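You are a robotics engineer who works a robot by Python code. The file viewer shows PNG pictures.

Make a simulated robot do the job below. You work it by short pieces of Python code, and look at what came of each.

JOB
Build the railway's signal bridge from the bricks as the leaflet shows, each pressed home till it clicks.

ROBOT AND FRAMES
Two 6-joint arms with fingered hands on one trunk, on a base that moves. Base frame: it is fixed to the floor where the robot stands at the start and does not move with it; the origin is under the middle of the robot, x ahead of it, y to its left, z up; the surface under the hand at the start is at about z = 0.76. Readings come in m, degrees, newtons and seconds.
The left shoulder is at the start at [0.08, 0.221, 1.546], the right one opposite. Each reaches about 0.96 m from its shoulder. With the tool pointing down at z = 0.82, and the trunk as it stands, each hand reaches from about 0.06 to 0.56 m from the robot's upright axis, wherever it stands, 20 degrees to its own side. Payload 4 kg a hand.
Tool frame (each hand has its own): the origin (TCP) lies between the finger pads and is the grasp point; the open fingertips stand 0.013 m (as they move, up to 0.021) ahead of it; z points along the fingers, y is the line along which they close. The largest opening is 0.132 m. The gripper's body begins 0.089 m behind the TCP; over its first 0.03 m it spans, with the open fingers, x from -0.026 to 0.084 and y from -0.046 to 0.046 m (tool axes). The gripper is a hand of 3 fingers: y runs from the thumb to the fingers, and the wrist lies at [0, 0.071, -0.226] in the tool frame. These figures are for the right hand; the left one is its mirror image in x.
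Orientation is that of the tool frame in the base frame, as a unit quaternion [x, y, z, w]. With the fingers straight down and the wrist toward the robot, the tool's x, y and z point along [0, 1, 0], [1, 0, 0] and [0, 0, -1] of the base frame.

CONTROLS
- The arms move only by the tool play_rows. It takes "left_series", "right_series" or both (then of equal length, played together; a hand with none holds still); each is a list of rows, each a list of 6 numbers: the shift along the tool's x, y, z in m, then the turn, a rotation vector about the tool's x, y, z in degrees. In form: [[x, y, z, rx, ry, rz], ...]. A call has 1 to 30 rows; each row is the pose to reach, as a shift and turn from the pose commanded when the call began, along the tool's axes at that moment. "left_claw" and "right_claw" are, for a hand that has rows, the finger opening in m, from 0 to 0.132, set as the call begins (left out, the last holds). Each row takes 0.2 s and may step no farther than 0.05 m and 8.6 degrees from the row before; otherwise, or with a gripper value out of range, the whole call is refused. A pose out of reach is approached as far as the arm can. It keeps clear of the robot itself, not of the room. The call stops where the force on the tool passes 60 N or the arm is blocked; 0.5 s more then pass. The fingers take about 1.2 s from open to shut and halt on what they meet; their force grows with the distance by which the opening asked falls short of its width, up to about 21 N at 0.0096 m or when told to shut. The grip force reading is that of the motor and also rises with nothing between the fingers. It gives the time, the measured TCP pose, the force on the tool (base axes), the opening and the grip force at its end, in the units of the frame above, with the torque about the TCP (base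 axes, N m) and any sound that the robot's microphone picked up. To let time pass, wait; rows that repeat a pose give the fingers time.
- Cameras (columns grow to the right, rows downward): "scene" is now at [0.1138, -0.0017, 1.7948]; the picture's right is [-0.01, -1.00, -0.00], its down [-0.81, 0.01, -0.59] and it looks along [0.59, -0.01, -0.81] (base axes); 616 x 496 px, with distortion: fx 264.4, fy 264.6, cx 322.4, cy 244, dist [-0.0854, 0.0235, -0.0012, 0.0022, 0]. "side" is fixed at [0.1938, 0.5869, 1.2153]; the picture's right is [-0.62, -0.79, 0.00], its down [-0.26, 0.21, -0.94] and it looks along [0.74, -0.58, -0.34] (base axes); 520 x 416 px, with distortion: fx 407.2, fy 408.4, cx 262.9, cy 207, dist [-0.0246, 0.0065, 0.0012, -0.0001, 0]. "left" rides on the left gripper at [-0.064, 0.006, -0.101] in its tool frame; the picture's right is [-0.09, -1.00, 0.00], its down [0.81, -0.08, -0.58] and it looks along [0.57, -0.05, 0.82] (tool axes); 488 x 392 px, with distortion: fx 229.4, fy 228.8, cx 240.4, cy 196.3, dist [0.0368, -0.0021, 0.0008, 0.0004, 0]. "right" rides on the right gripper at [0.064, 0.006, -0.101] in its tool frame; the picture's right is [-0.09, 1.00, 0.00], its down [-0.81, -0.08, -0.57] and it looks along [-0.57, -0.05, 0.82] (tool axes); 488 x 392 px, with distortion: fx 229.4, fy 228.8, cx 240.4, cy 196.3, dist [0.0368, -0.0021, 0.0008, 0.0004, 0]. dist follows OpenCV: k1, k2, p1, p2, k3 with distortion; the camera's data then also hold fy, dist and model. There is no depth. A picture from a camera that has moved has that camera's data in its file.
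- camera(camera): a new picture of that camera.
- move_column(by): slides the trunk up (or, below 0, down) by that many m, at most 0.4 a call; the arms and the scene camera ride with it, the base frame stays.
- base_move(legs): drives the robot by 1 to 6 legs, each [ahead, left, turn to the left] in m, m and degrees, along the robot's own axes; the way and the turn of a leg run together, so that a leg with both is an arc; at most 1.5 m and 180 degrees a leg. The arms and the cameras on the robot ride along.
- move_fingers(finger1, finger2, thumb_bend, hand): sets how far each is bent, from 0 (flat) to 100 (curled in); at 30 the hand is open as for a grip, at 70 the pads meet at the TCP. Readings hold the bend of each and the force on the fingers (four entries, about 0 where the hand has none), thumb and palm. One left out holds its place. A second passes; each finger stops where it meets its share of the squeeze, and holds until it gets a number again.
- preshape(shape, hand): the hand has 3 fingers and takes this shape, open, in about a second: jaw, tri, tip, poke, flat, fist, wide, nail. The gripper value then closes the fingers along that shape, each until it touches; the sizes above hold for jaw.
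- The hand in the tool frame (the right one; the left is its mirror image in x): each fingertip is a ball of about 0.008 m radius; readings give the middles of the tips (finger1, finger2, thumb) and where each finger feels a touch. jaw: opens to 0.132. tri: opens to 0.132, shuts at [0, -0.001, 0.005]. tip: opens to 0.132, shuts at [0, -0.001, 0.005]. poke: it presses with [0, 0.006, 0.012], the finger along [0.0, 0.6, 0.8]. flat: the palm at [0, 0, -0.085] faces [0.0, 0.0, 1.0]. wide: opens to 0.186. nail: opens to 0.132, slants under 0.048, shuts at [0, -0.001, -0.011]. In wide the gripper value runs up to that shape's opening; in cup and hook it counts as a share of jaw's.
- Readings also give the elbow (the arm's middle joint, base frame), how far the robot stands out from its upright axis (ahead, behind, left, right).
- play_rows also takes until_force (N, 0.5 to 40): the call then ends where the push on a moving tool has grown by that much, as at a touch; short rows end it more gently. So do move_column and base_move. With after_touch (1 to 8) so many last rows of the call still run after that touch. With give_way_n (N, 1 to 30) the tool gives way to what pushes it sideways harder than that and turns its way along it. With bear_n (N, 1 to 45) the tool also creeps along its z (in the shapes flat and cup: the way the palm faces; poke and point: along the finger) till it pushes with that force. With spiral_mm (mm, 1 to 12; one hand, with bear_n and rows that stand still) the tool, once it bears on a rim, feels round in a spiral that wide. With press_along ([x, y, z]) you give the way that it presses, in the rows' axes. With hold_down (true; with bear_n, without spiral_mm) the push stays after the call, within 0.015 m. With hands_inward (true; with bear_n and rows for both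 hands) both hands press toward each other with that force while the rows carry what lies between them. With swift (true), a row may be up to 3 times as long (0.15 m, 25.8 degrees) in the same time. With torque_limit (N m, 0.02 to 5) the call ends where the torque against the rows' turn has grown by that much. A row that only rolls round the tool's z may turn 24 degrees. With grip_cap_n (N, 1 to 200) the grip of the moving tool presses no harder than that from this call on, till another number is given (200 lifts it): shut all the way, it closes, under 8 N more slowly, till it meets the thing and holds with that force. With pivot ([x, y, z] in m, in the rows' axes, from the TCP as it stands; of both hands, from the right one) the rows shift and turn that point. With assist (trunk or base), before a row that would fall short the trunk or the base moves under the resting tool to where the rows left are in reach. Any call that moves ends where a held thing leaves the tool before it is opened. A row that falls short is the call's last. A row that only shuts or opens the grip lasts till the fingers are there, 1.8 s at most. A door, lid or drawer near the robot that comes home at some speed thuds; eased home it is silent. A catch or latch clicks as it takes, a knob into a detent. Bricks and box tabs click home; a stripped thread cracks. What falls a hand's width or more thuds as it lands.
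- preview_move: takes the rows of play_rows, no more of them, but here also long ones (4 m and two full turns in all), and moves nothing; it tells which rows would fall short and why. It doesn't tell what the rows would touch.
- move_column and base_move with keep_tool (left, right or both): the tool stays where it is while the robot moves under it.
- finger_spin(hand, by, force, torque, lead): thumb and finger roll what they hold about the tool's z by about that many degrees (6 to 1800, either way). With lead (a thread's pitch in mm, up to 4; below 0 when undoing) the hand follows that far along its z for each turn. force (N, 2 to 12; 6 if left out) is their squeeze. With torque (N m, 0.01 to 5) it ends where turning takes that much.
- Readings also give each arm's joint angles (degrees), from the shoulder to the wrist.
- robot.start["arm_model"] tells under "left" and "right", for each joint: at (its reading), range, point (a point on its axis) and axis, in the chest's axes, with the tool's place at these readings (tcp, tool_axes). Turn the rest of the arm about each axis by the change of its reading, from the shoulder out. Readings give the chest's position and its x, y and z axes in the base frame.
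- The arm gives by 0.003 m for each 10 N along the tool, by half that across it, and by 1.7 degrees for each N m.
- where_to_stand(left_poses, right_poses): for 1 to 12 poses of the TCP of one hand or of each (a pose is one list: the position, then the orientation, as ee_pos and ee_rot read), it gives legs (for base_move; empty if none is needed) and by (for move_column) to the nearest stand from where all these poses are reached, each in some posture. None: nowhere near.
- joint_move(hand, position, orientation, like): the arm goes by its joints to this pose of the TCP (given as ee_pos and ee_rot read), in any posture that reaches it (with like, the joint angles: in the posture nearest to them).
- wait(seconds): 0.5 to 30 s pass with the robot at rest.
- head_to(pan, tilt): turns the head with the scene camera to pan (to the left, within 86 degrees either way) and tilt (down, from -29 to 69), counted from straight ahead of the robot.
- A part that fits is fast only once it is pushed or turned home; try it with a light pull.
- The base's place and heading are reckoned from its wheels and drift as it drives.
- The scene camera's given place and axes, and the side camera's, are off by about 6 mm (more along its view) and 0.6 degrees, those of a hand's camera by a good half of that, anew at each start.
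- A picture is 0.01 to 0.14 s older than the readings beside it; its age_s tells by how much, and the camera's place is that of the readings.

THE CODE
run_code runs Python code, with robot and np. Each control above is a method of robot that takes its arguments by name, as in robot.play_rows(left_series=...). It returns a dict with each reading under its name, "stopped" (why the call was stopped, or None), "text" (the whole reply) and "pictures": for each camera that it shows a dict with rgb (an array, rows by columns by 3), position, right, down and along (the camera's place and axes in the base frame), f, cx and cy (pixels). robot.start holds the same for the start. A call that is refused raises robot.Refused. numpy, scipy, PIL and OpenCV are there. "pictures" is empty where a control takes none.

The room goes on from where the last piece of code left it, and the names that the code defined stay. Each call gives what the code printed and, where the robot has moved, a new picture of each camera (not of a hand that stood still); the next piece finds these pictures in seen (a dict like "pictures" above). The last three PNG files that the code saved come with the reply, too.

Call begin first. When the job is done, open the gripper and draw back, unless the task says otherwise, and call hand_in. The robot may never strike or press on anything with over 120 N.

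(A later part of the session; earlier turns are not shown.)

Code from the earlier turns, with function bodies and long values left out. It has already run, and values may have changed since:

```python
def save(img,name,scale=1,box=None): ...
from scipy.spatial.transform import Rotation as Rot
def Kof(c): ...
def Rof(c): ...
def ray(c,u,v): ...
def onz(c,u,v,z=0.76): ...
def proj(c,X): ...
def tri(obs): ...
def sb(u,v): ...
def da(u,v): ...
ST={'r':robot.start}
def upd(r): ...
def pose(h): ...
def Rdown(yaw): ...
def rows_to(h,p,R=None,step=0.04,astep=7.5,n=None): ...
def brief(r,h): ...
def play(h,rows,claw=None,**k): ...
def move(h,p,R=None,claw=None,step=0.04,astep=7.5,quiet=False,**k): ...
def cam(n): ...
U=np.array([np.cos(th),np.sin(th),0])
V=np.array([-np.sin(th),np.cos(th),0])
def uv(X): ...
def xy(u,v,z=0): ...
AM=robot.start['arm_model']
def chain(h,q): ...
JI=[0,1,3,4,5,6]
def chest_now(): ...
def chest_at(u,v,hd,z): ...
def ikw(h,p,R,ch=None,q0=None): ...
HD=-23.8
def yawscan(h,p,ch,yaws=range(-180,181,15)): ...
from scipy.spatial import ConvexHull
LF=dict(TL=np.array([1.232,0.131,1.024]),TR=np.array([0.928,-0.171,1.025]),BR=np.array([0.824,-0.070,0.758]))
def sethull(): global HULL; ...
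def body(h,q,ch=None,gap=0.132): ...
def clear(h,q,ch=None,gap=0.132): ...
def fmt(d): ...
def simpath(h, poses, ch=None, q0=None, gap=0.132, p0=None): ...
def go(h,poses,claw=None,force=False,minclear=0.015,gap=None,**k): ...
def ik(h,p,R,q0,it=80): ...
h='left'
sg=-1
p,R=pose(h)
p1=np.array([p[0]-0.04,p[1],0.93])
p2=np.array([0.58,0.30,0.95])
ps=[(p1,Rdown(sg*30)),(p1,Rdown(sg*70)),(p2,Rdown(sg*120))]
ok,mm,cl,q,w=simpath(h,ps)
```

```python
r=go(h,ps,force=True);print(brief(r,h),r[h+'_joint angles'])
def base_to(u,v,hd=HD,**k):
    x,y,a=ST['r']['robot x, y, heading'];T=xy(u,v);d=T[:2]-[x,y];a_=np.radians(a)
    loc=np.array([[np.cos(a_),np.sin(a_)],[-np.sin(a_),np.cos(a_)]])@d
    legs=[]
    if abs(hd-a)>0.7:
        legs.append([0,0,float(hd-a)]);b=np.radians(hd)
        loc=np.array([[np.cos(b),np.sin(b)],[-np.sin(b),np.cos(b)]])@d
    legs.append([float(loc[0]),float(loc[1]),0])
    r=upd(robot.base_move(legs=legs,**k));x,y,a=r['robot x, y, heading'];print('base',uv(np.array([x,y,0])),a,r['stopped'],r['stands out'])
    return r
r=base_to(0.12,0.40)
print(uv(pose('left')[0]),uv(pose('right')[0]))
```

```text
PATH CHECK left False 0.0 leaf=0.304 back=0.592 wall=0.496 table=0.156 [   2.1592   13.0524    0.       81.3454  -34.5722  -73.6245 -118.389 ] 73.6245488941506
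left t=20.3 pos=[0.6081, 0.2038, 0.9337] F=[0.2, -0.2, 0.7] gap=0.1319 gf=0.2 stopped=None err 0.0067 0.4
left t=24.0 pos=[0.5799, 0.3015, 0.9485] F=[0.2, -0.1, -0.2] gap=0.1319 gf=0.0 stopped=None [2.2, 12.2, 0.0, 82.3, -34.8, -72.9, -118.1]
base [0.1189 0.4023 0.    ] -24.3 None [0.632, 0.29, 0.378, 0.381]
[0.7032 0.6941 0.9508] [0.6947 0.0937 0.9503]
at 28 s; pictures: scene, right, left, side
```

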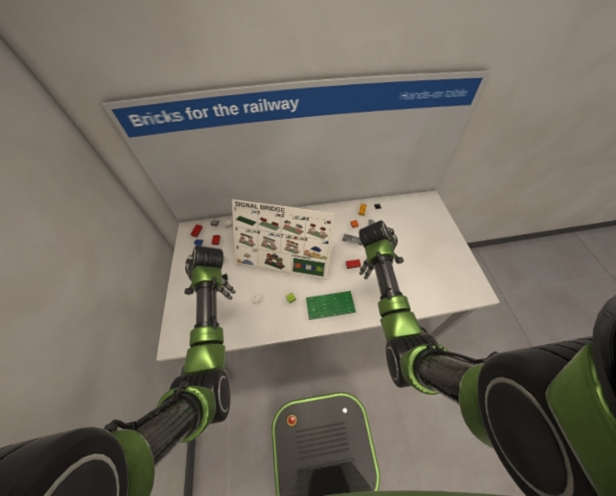

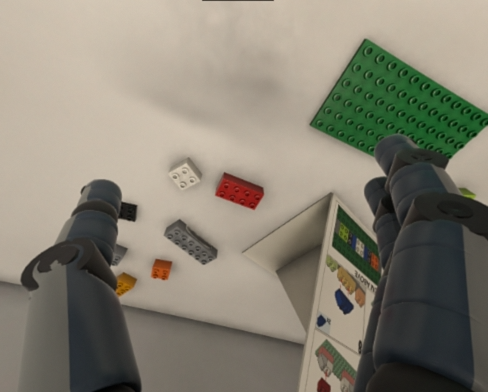

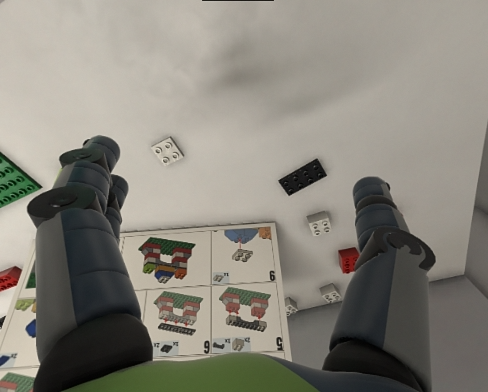

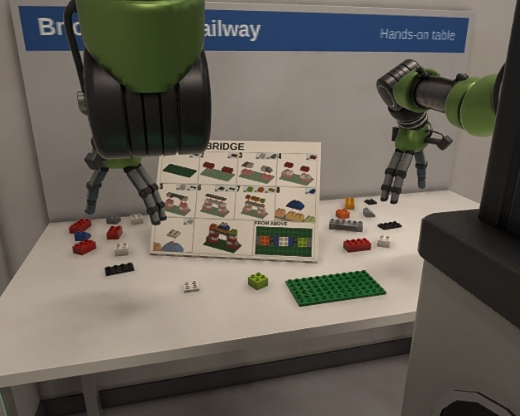

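```python
CT={}
for h in ('left','right'):
    r=robot.camera(camera=h);c=r['pictures'][h];upd(r)
    p,R=pose(h);CT[h]=(R.T@(c['position']-p),R.T@Rof(c).T);print(h,CT[h])
print(r['text'])
def tool_from_cam(h,cpos,Rc):
    R=Rc@CT[h][1].T;u_,s_,vt=np.linalg.svd(R);R=u_@vt
    return cpos-R@CT[h][0],R
ex=LF['TR']-LF['TL'];LW=np.linalg.norm(ex);ex/=LW
ey=LF['BL']-LF['TL'];ey-=ex*(ey@ex);LH=np.linalg.norm(ey);ey/=LH
en=np.cross(ex,ey);print(LW,LH,en)
def leafpose(a,b,d,tilt=0):
    T=LF['TL']+ex*a+ey*b
    Rc=np.stack([-ex,-ey,en],1)
    Rc=Rot.from_rotvec(-ex*np.radians(tilt)).as_matrix()@Rc
    return tool_from_cam('left',T-Rc[:,2]*d,Rc)
for z in (1.545,1.45,1.35):
  ch=chest_at(0.12,0.40,-24.3,z)
  for a,b in [(0.07,0.07),(0.21,0.07),(0.36,0.07),(0.07,0.23),(0.21,0.23),(0.36,0.23)]:
    p,R=leafpose(a,b,0.19);q,e,m=ikw('left',p,R,ch);print(z,a,b,uv(p),round(e,3),round(m),q.round(0),fmt(clear('left',q,ch)))
```

```text
Traceback (most recent call last):
  File "code11", line 5, in <module>
    p,R=pose(h);CT[h]=(R.T@(c['position']-p),R.T@Rof(c).T);print(h,CT[h])
        ~~~~^^^
  File "code3", line 9, in pose
    r=ST['r']; return np.array(r[h+'_ee_pos']),Rot.from_quat(r[h+'_ee_rot']).as_matrix()
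                               ~^^^^^^^^^^^^^
KeyError: 'left_ee_pos'
at 28 s; pictures: none, as the robot has not moved
```

```python
print(r.keys(),r['text'])
upd(robot.wait(seconds=0.5))
CT={}
for h in ('left','right'):
    c=cam(h)
    p,R=pose(h);CT[h]=(R.T@(c['position']-p),R.T@Rof(c).T);print(h,CT[h])
def tool_from_cam(h,cpos,Rc):
    R=Rc@CT[h][1].T;u_,s_,vt=np.linalg.svd(R);R=u_@vt
    return cpos-R@CT[h][0],R
ex=LF['TR']-LF['TL'];LW=np.linalg.norm(ex);ex/=LW
ey=LF['BL']-LF['TL'];ey-=ex*(ey@ex);LH=np.linalg.norm(ey);ey/=LH
en=np.cross(ex,ey);print(LW,LH,en)
def leafpose(a,b,d,tilt=0):
    T=LF['TL']+ex*a+ey*b
    Rc=np.stack([-ex,-ey,en],1)
    Rc=Rot.from_rotvec(-ex*np.radians(tilt)).as_matrix()@Rc
    return tool_from_cam('left',T-Rc[:,2]*d,Rc)
for z in (1.545,1.45,1.35):
  ch=chest_at(0.12,0.40,-24.3,z)
  for a,b in [(0.07,0.07),(0.21,0.07),(0.36,0.07),(0.07,0.23),(0.21,0.23),(0.36,0.23)]:
    p,R=leafpose(a,b,0.19);q,e,m=ikw('left',p,R,ch);print(z,a,b,uv(p),round(e,3),round(m),q.round(0),fmt(clear('left',q,ch)))
```

```text
dict_keys(['stopped', 'text', 'taken', 'pictures']) taken
left (array([-0.0649,  0.0052, -0.1055]), array([[-0.0921,  0.8161,  0.5704],
       [-0.9957, -0.0755, -0.0525],
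       [ 0.0003, -0.5729,  0.8196]]))
right (array([ 0.0644,  0.0069, -0.1016]), array([[-0.0927, -0.8144, -0.5729],
       [ 0.9957, -0.0768, -0.0518],
       [-0.0019, -0.5752,  0.818 ]]))
0.42851020991336947 0.3038125951807349 [ 0.6186 -0.6243 -0.4771]
1.545 0.07 0.07 [0.96   0.5857 0.988 ] 0.031 0 [ -5.  55.   0.  14. -53. -39. -66.] leaf=0.054 back=0.222 wall=0.409 table=0.229
1.545 0.21 0.07 [0.909  0.4554 0.9884] 0.0 18 [-18.  44.   0.  32. -49. -55. -67.] leaf=0.049 back=0.282 wall=0.409 table=0.207
1.545 0.36 0.07 [0.8543 0.3157 0.9887] 0.0 7 [-32.  50.   0.  21. -52. -62. -53.] leaf=0.049 back=0.337 wall=0.409 table=0.207
1.545 0.07 0.23 [0.8889 0.6133 0.8474] 0.063 0 [ -3.  44.   0.  14. -71. -30. -47.] leaf=0.065 back=0.290 wall=0.392 table=0.116
1.545 0.21 0.23 [0.8378 0.4829 0.8477] 0.036 0 [-17.  42.   0.  14. -67. -41. -40.] leaf=0.050 back=0.340 wall=0.409 table=0.093
1.545 0.36 0.23 [0.7831 0.3432 0.8481] 0.046 0 [-33.  42.   0.  14. -62. -52. -33.] leaf=0.052 back=0.395 wall=0.409 table=0.103
1.45 0.07 0.07 [0.96   0.5857 0.988 ] 0.0 32 [ -5.  45.   0.  46. -37. -58. -91.] leaf=0.049 back=0.231 wall=0.409 table=0.206
1.45 0.21 0.07 [0.909  0.4554 0.9884] 0.0 43 [-18.  40.   0.  57. -41. -69. -83.] leaf=0.049 back=0.282 wall=0.409 table=0.207
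1.45 0.36 0.07 [0.8543 0.3157 0.9887] 0.0 37 [-32.  42.   0.  53. -46. -78. -71.] leaf=0.049 back=0.337 wall=0.409 table=0.207
1.45 0.07 0.23 [0.8889 0.6133 0.8474] 0.0 30 [ -3.  33.   0.  44. -43. -45. -81.] leaf=0.049 back=0.303 wall=0.392 table=0.066
1.45 0.21 0.23 [0.8378 0.4829 0.8477] 0.0 41 [-17.  27.   0.  55. -46. -58. -72.] leaf=0.049 back=0.354 wall=0.409 table=0.066
1.45 0.36 0.23 [0.7831 0.3432 0.8481] 0.0 36 [-33.  29.   0.  50. -49. -69. -59.] leaf=0.049 back=0.408 wall=0.409 table=0.066
1.35 0.07 0.07 [0.96   0.5857 0.988 ] 0.0 44 [  -5.   47.    0.   61.  -32.  -71. -101.] leaf=0.049 back=0.231 wall=0.409 table=0.206
1.35 0.21 0.07 [0.909  0.4554 0.9884] 0.0 34 [-18.  42.   0.  69. -39. -81. -93.] leaf=0.049 back=0.282 wall=0.409 table=0.207
1.35 0.36 0.07 [0.8543 0.3157 0.9887] 0.0 27 [-32.  44.   0.  65. -44. -88. -82.] leaf=0.049 back=0.337 wall=0.409 table=0.207
1.35 0.07 0.23 [0.8889 0.6133 0.8474] 0.0 53 [ -3.  30.   0.  67. -34. -61. -96.] leaf=0.049 back=0.303 wall=0.392 table=0.066
1.35 0.21 0.23 [0.8378 0.4829 0.8477] 0.0 44 [-17.  25.   0.  74. -40. -71. -86.] leaf=0.049 back=0.354 wall=0.409 table=0.066
1.35 0.36 0.23 [0.7831 0.3432 0.8481] 0.0 34 [-33.  27.   0.  71. -46. -81. -73.] leaf=0.049 back=0.408 wall=0.409 table=0.066
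at 28 s; pictures: scene, side
```

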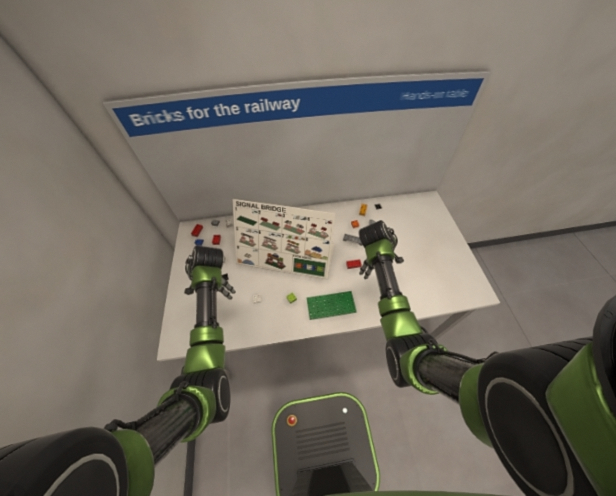

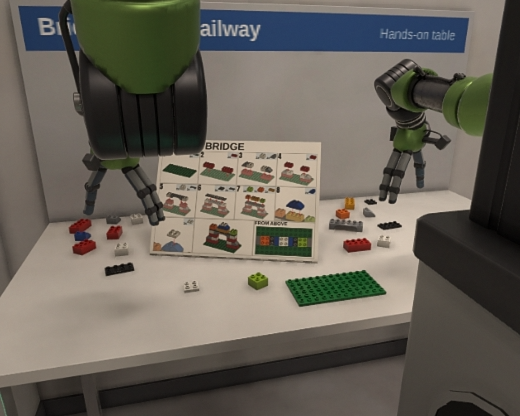

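```python
r=upd(robot.move_column(by=-0.13,keep_tool='both'));print(r['stopped'],r['chest position'],brief(r,'left'),brief(r,'right'))
p,R=leafpose(0.21,0.15,0.30)
go('left',[(p,R)])
c=cam('left');save(c['rgb'][::-1,::-1],'a.png',2.5);C0=c
print(pose('left')[0],p, pose('left')[1].T@(c['position']-pose('left')[0]))
```

```text
None [0.2754, 0.3206, 1.4154] left t=31.0 pos=[0.9247, 0.3547, 0.9511] F=[0.1, 0.0, -0.5] gap=0.1319 gf=0.1 stopped=None right t=31.0 pos=[0.6753, -0.1915, 0.9501] F=[-0.4, -0.2, 0.8] gap=0.1317 gf=0.1 stopped=None
[0.9198 0.1431 0.9694] [0.9204 0.1455 0.9705] [-0.0636  0.0059 -0.1018]
at 33 s; pictures: scene, left, side, a.png
```

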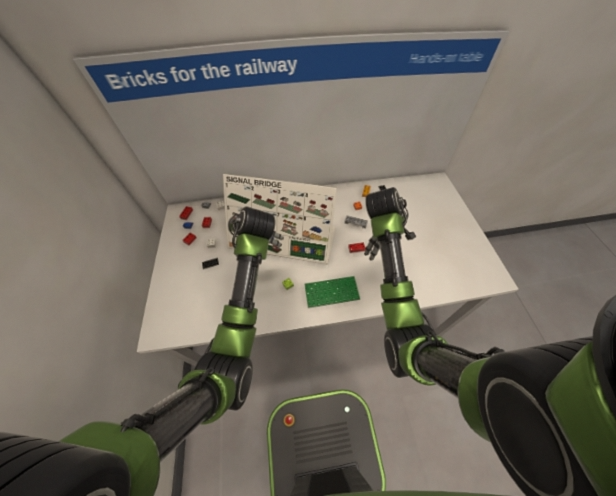

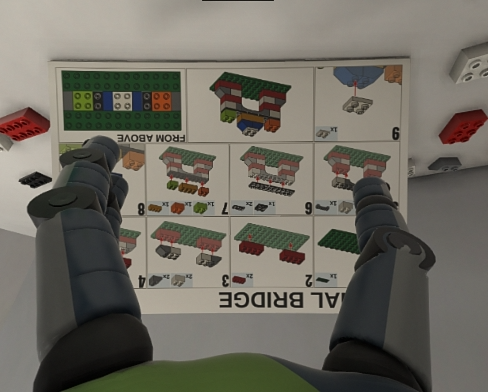

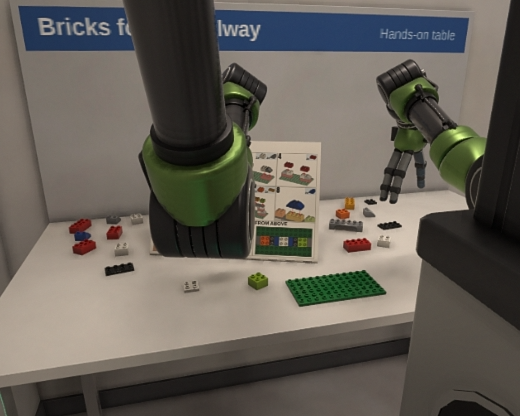

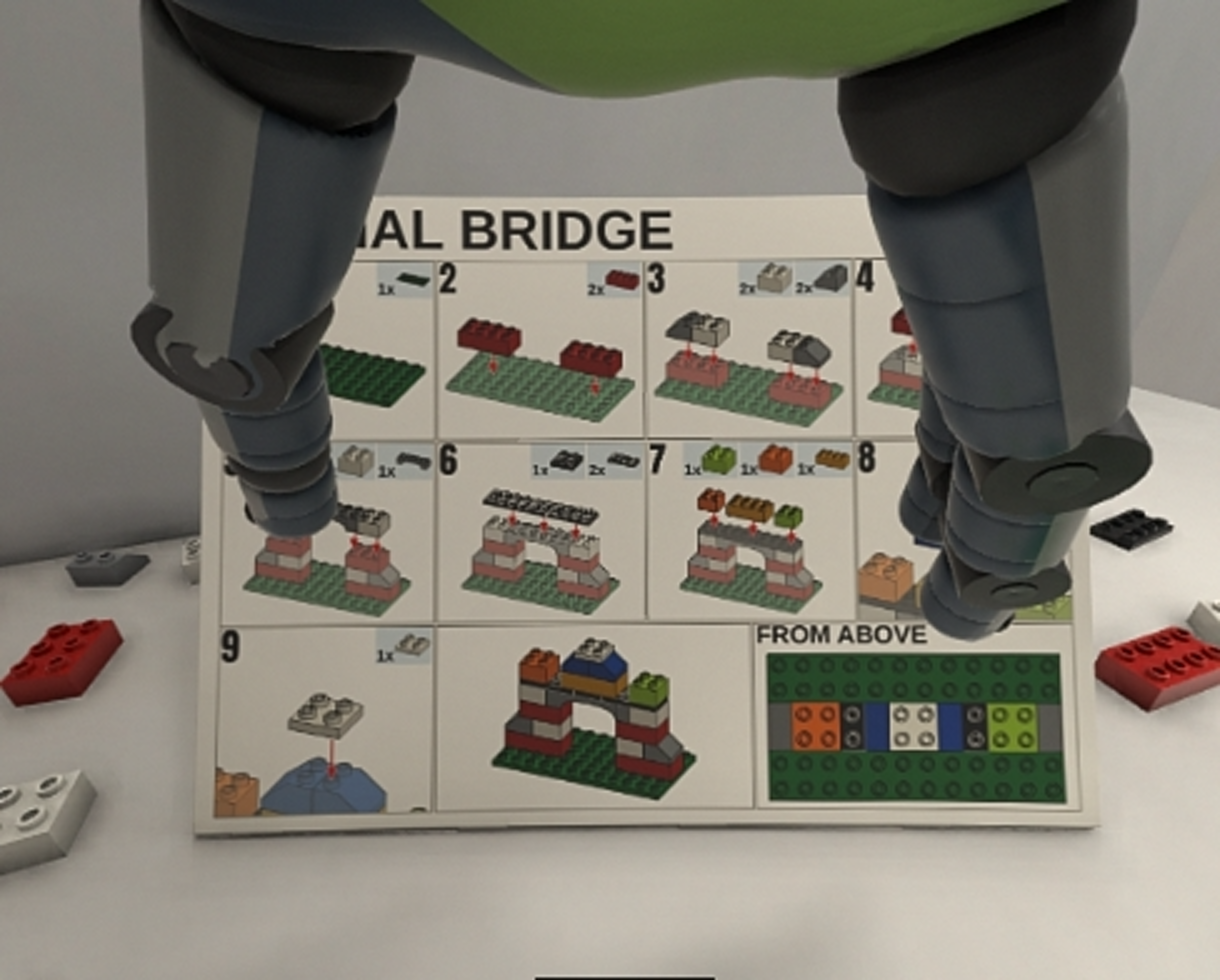

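```python
print(proj(C0,np.array([LF[k] for k in ('TL','TR','BR','BL')])))
print('seen BR',(487-1100/2.5,391-825/2.5),'BL',(487-195/2.5,391-832/2.5))
LP={}
for n,(a,b) in dict(s12=(0.11,0.085),s23=(0.21,0.085),s34=(0.32,0.085)).items():
    p,R=leafpose(a,b,0.185);go('left',[(p,R)]);robot.wait(seconds=0.5);c=cam('left');LP[n]=c
    save(c['rgb'][::-1,::-1],n+'.png',4,(95,110,400,300))
```

```text
[[410.2717 317.4887]
 [ 66.8173 317.7901]
 [ 65.8631  74.6879]
 [408.3048  75.553 ]]
seen BR (47.0, 61.0) BL (409.0, 58.19999999999999)
left t=37.1 pos=[1.0133, 0.0523, 0.9765] F=[-0.2, -0.2, -0.1] gap=0.1319 gf=0.0 stopped=None err 0.0038 0.1
at 39 s; pictures: scene, left, side, s12.png, s23.png, s34.png
```

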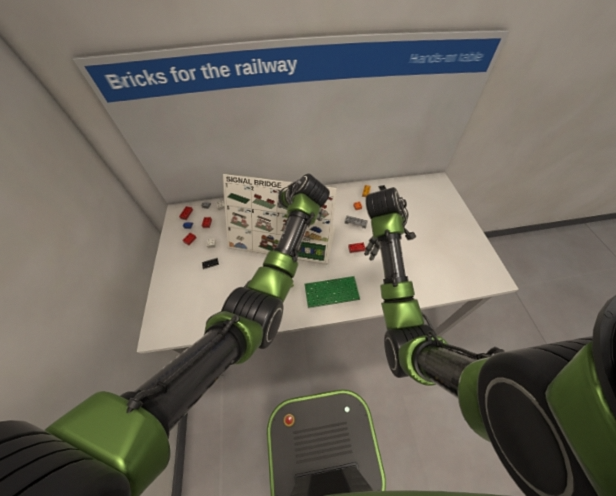

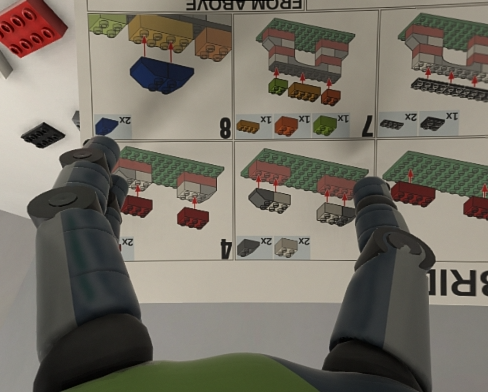

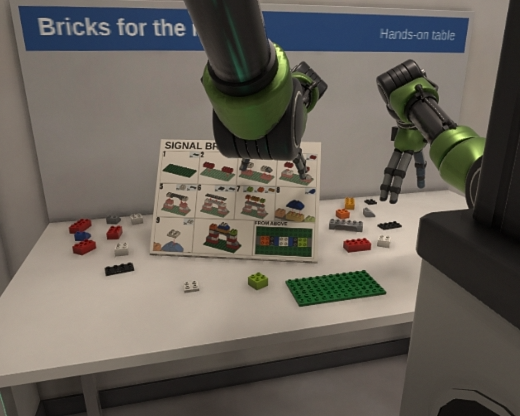

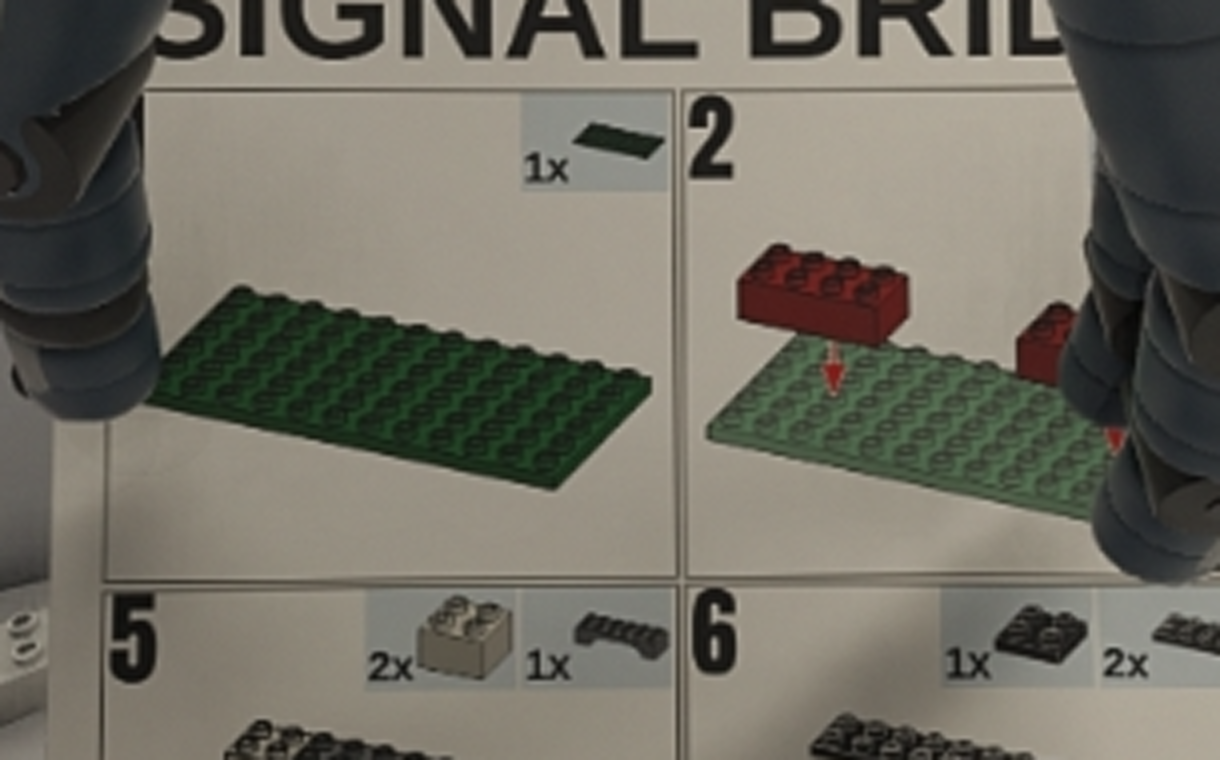

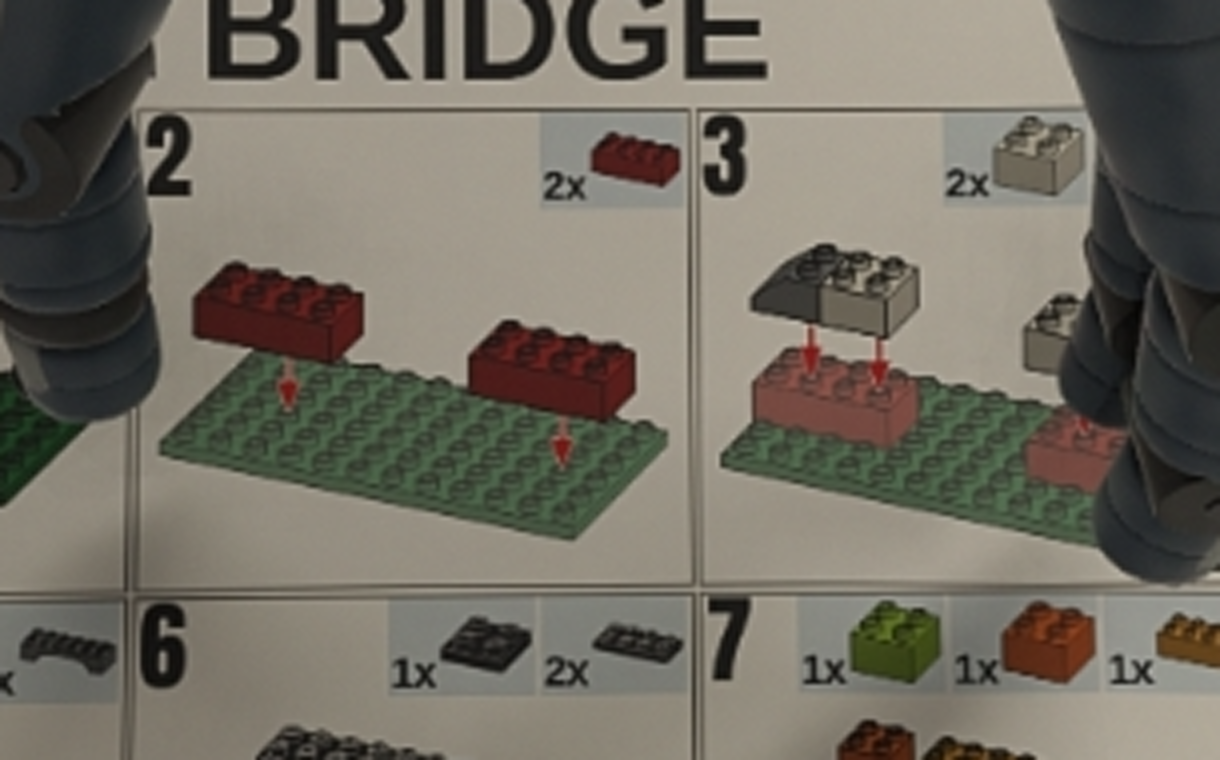

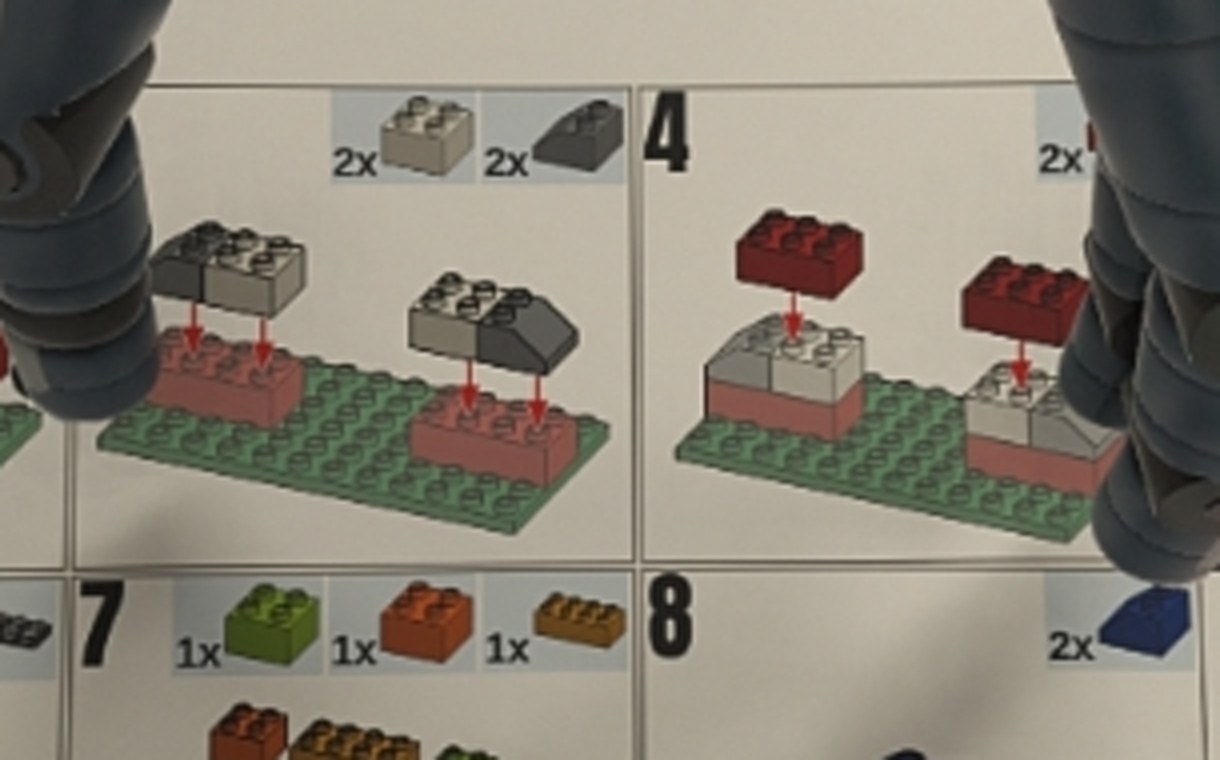

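```python
for n,(a,b) in dict(s78=(0.33,0.125),s67=(0.21,0.125),s56=(0.11,0.125)).items():
    p,R=leafpose(a,b,0.185);go('left',[(p,R)]);robot.wait(seconds=0.5);c=cam('left');LP[n]=c
    save(c['rgb'][::-1,::-1],n+'.png',4,(95,190,400,370))
```

```text
at 44 s; pictures: scene, left, side, s78.png, s67.png, s56.png
```

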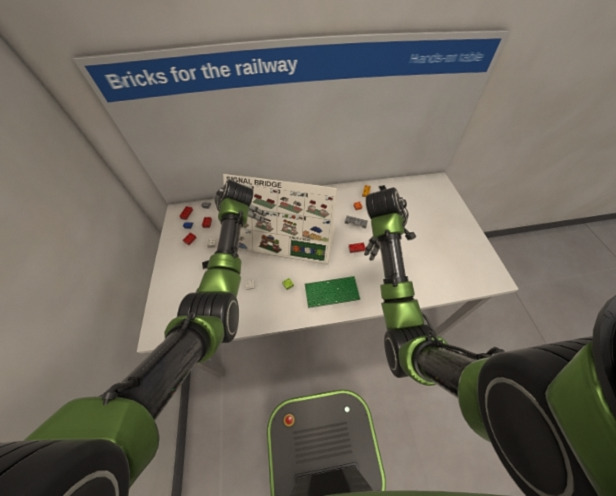

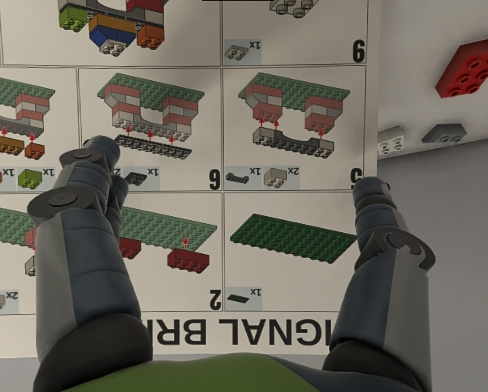

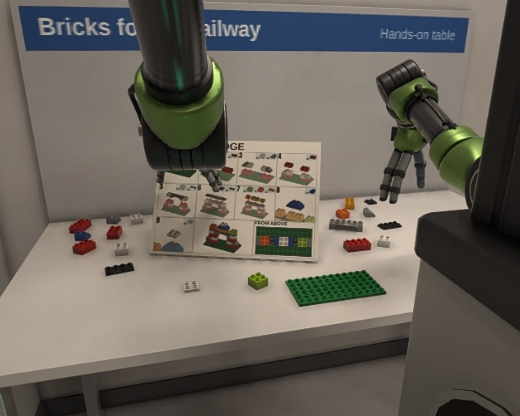

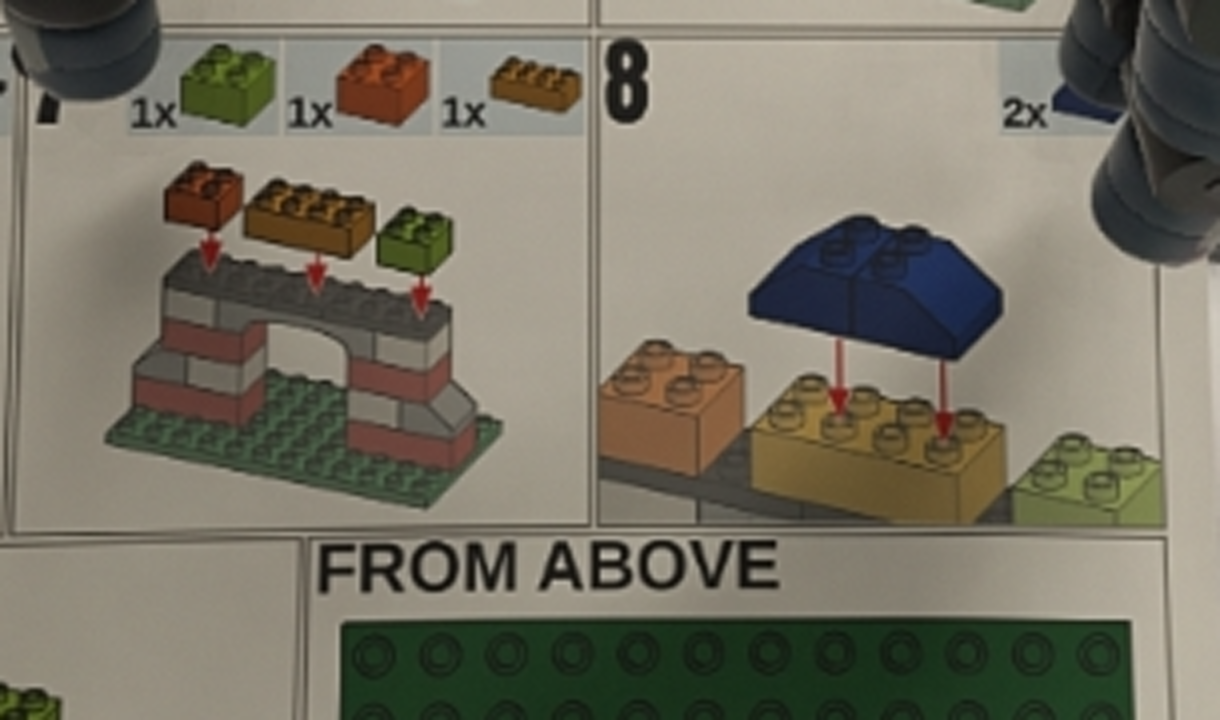

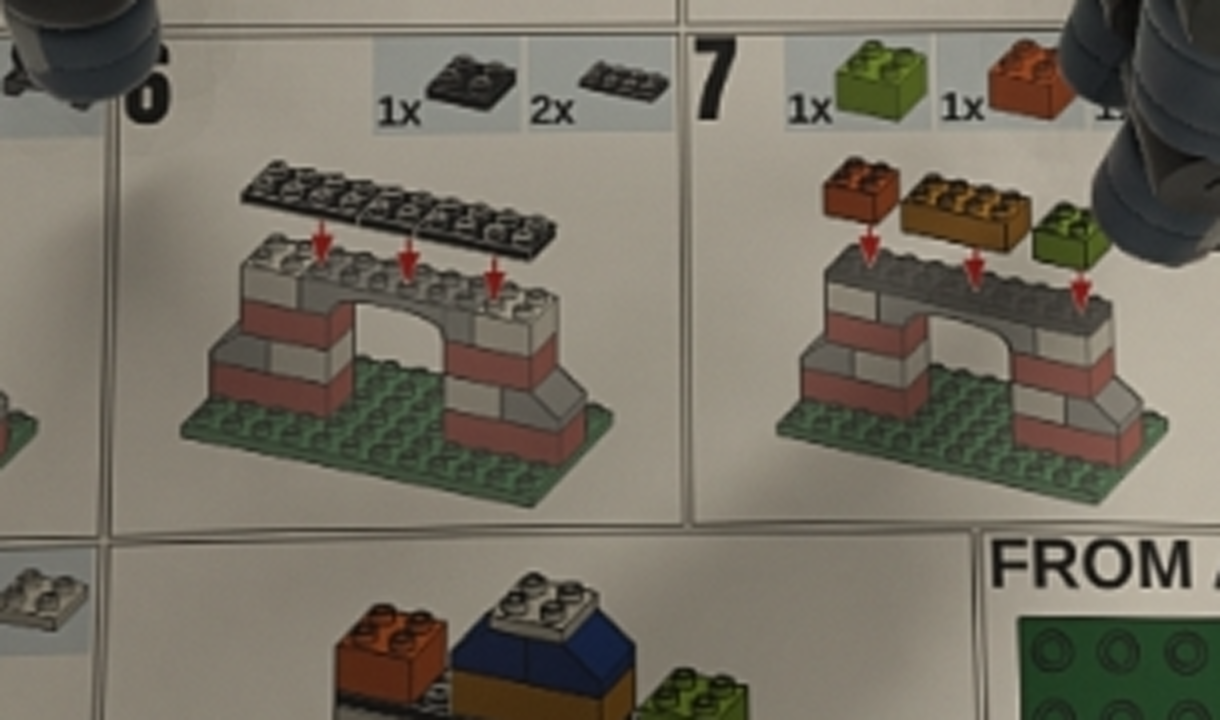

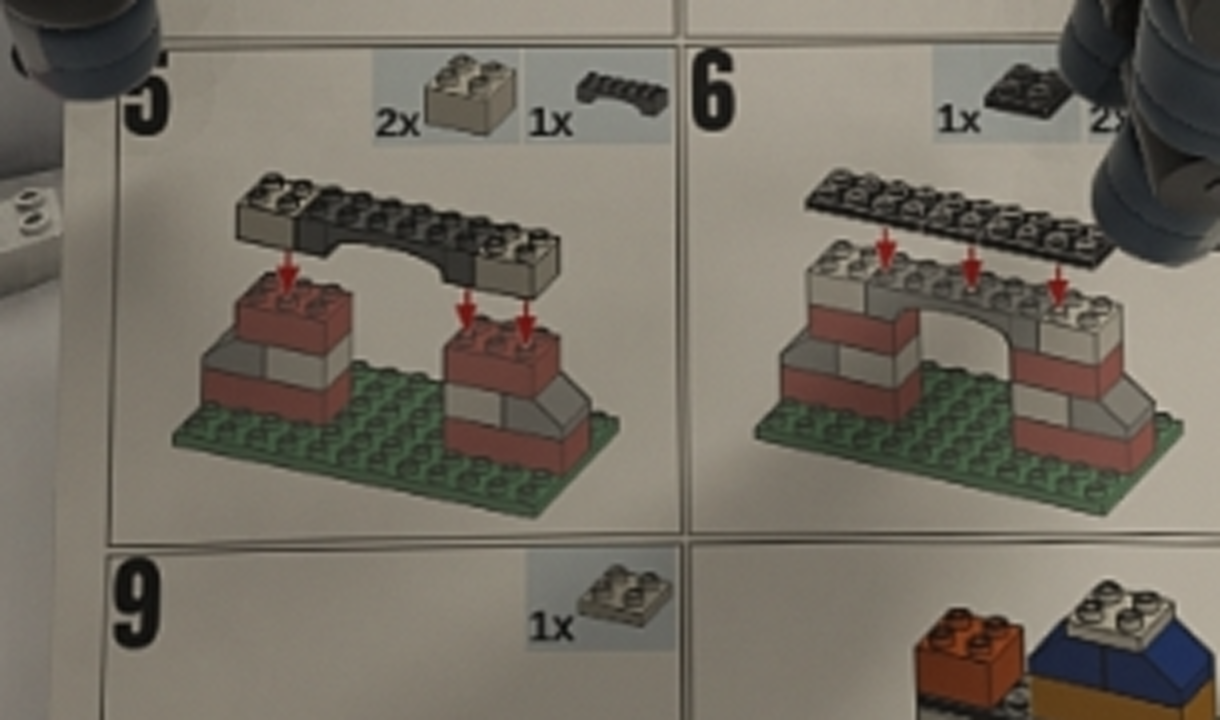

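```python
for n,(a,b) in dict(s9=(0.15,0.205),sA=(0.32,0.205)).items():
    p,R=leafpose(a,b,0.185);go('left',[(p,R)]);robot.wait(seconds=0.5);c=cam('left');LP[n]=c
    save(c['rgb'][::-1,::-1],n+'.png',3.4,(60,190,430,370))
a=LP['s67']['rgb'][::-1,::-1][222:272,148:242];b=LP['s56']['rgb'][::-1,::-1][224:274,288:382]
im=np.vstack([a,b]).astype(float)/255
save((np.clip(im,0,1)**0.55*255).astype(np.uint8),'z.png',10)
```

```text
at 47 s; pictures: scene, left, side, s9.png, sA.png, z.png
```

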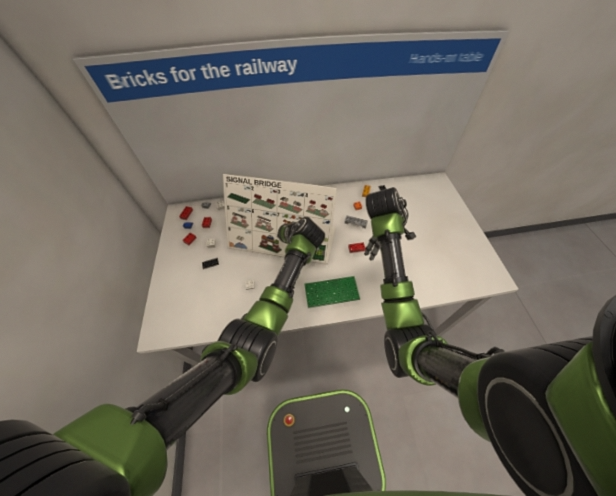

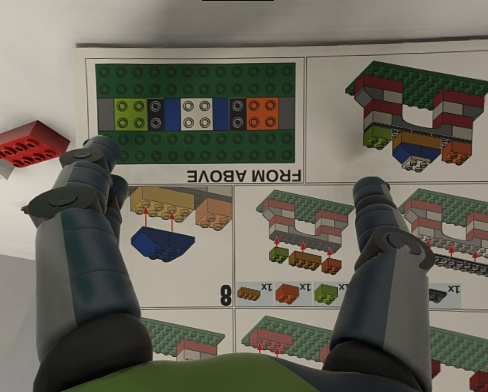

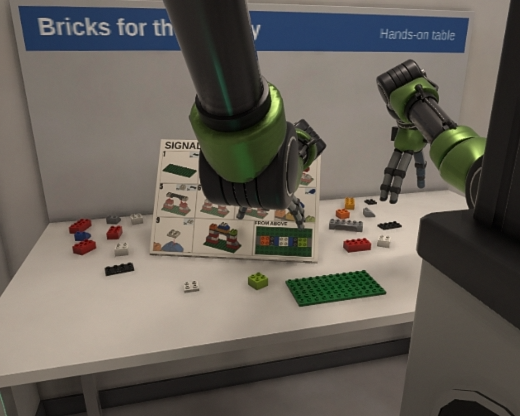

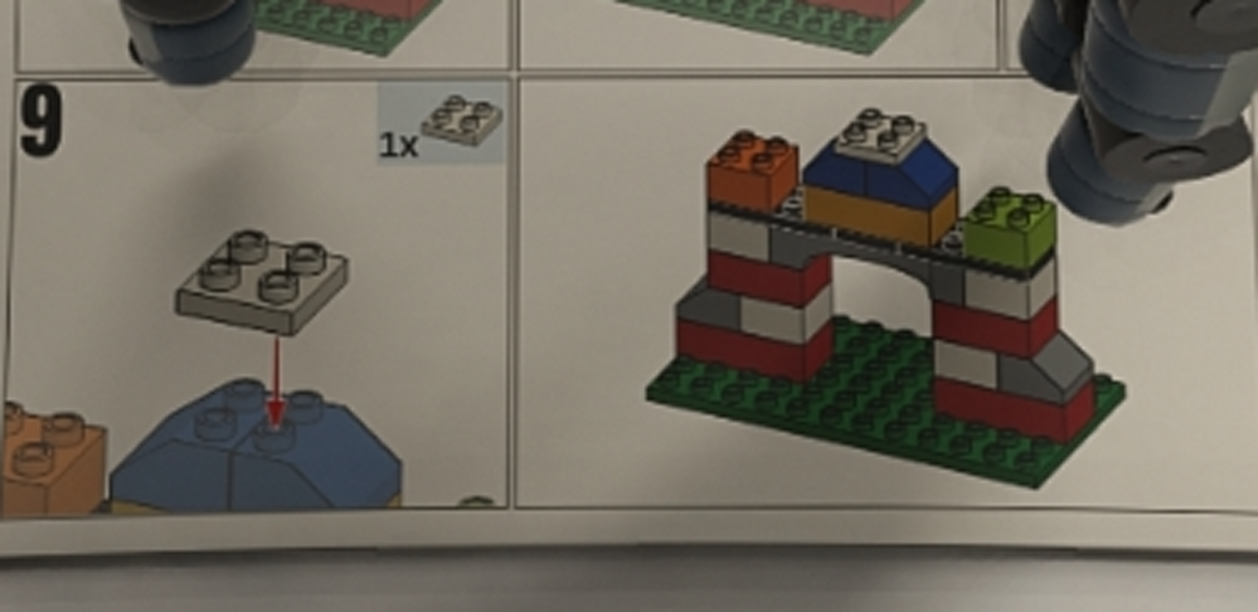

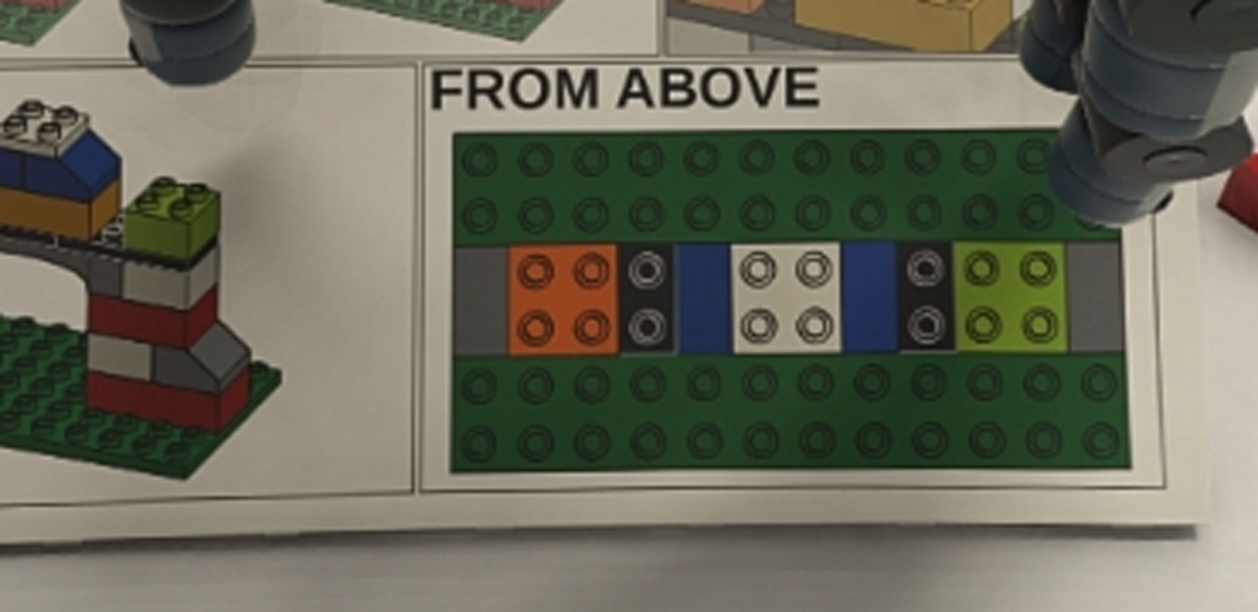

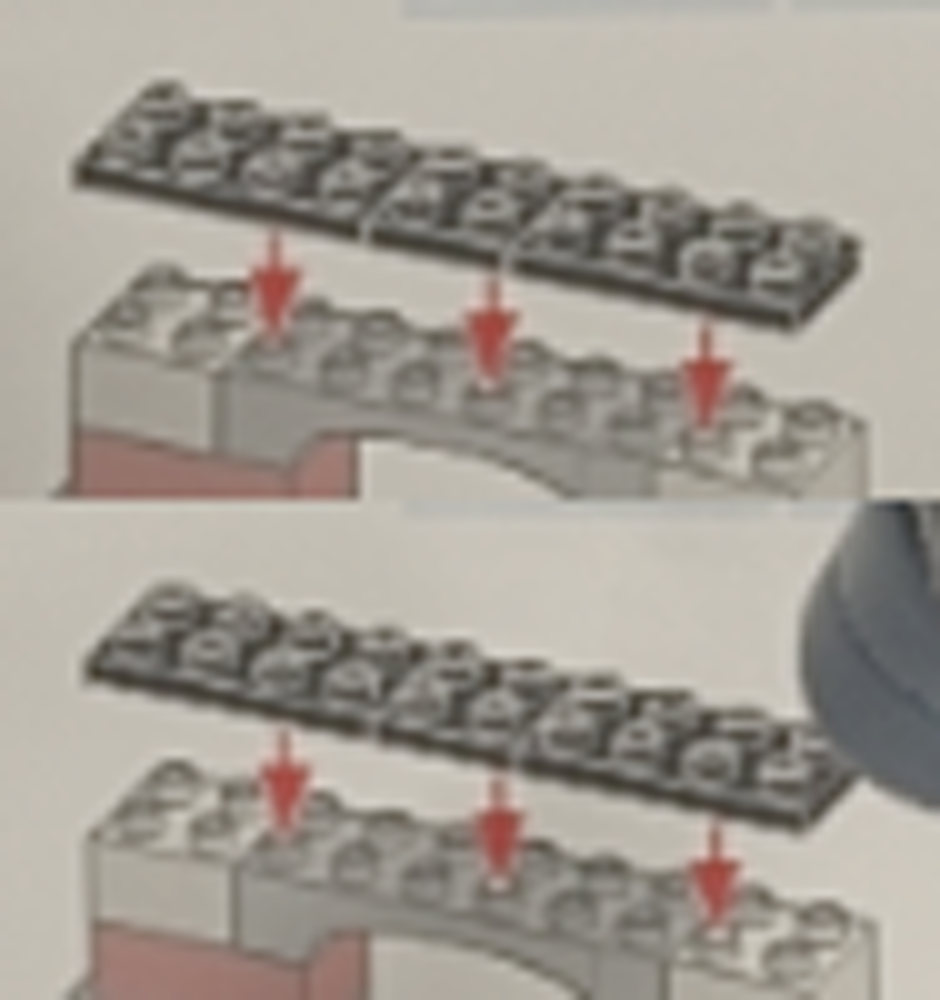

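```python
def RT(yaw):return Rdown(HD+yaw)
p,R=leafpose(0.21,0.15,0.30)
go('left',[(p,R),(xy(0.74,0.74,0.98),RT(-100))])
SV=[]
robot.wait(seconds=0.5);SV.append(cam('left'))
go('left',[(xy(0.93,0.82,0.93),RT(-100))])
robot.wait(seconds=0.5);SV.append(cam('left'))
for i,c in enumerate(SV):save(c['rgb'][::-1,::-1],f'v{i}.png',2.2)
print(ST['r']['left_joint angles'])
```

```text
left t=48.8 pos=[0.9172, 0.1443, 0.9696] F=[0.2, -0.1, 0.2] gap=0.1319 gf=0.0 stopped=None err 0.0035 0.2
PATH CHECK left False 0.0 leaf=0.129 back=0.282 wall=0.187 table=0.174 [ 10.8855  65.5447   0.      14.     -42.5373 -61.0219 -93.0226] 61.02190467124108
Traceback (most recent call last):
  File "code17", line 7, in <module>
    go('left',[(xy(0.93,0.82,0.93),RT(-100))])
    ~~^^^^^^^^^^^^^^^^^^^^^^^^^^^^^^^^^^^^^^^^
  File "code8", line 8, in go
    if not force:raise RuntimeError('path refused')
                 ^^^^^^^^^^^^^^^^^^^^^^^^^^^^^^^^^^
RuntimeError: path refused
at 52 s; pictures: scene, left, side
```

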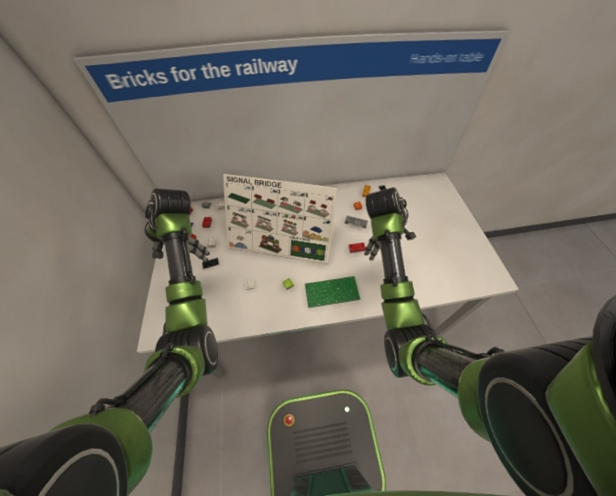

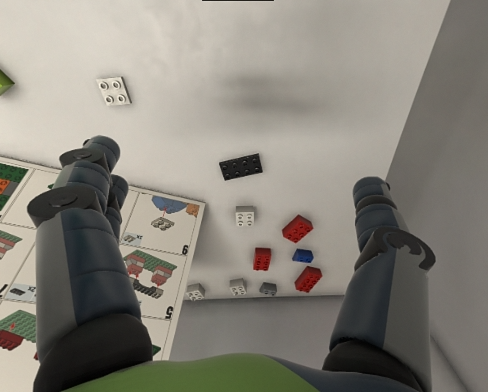

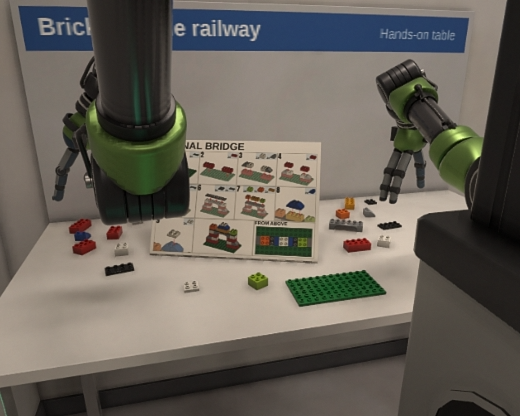

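```python
c=SV[0]
for n,(a,b) in dict(w4=(195,294),w1=(238,289),grey=(268,290),red1=(309,281),blue=(303,258),red2=(298,231),red3=(262,261),w2=(245,219),black=(241,167),wp=(114,93)).items():
    print(n,uv(onz(c,a,b,0.779 if n not in('black','wp') else 0.766)))
print('leaf BL',uv(onz(c,207,203,0.762)))
go('right',[(xy(0.78,0.03,0.98),RT(120))])
robot.wait(seconds=0.5);SV.append(cam('right'))
for i,c in enumerate(SV):save(c['rgb'][::-1,::-1],f'v{i}.png',2.4)
```

```text
w4 [1.1475 0.6038 0.779 ]
w1 [1.1361 0.7026 0.779 ]
grey [1.1443 0.769  0.779 ]
red1 [1.1173 0.8566 0.779 ]
blue [1.0427 0.8388 0.779 ]
red2 [0.9694 0.8248 0.779 ]
red3 [1.0462 0.7584 0.779 ]
w2 [0.9343 0.7321 0.779 ]
black [0.8401 0.7325 0.766 ]
wp [0.7235 0.5803 0.766 ]
leaf BL [0.9075 0.668  0.762 ]
at 54 s; pictures: scene, right, side, v0.png, v1.png
```

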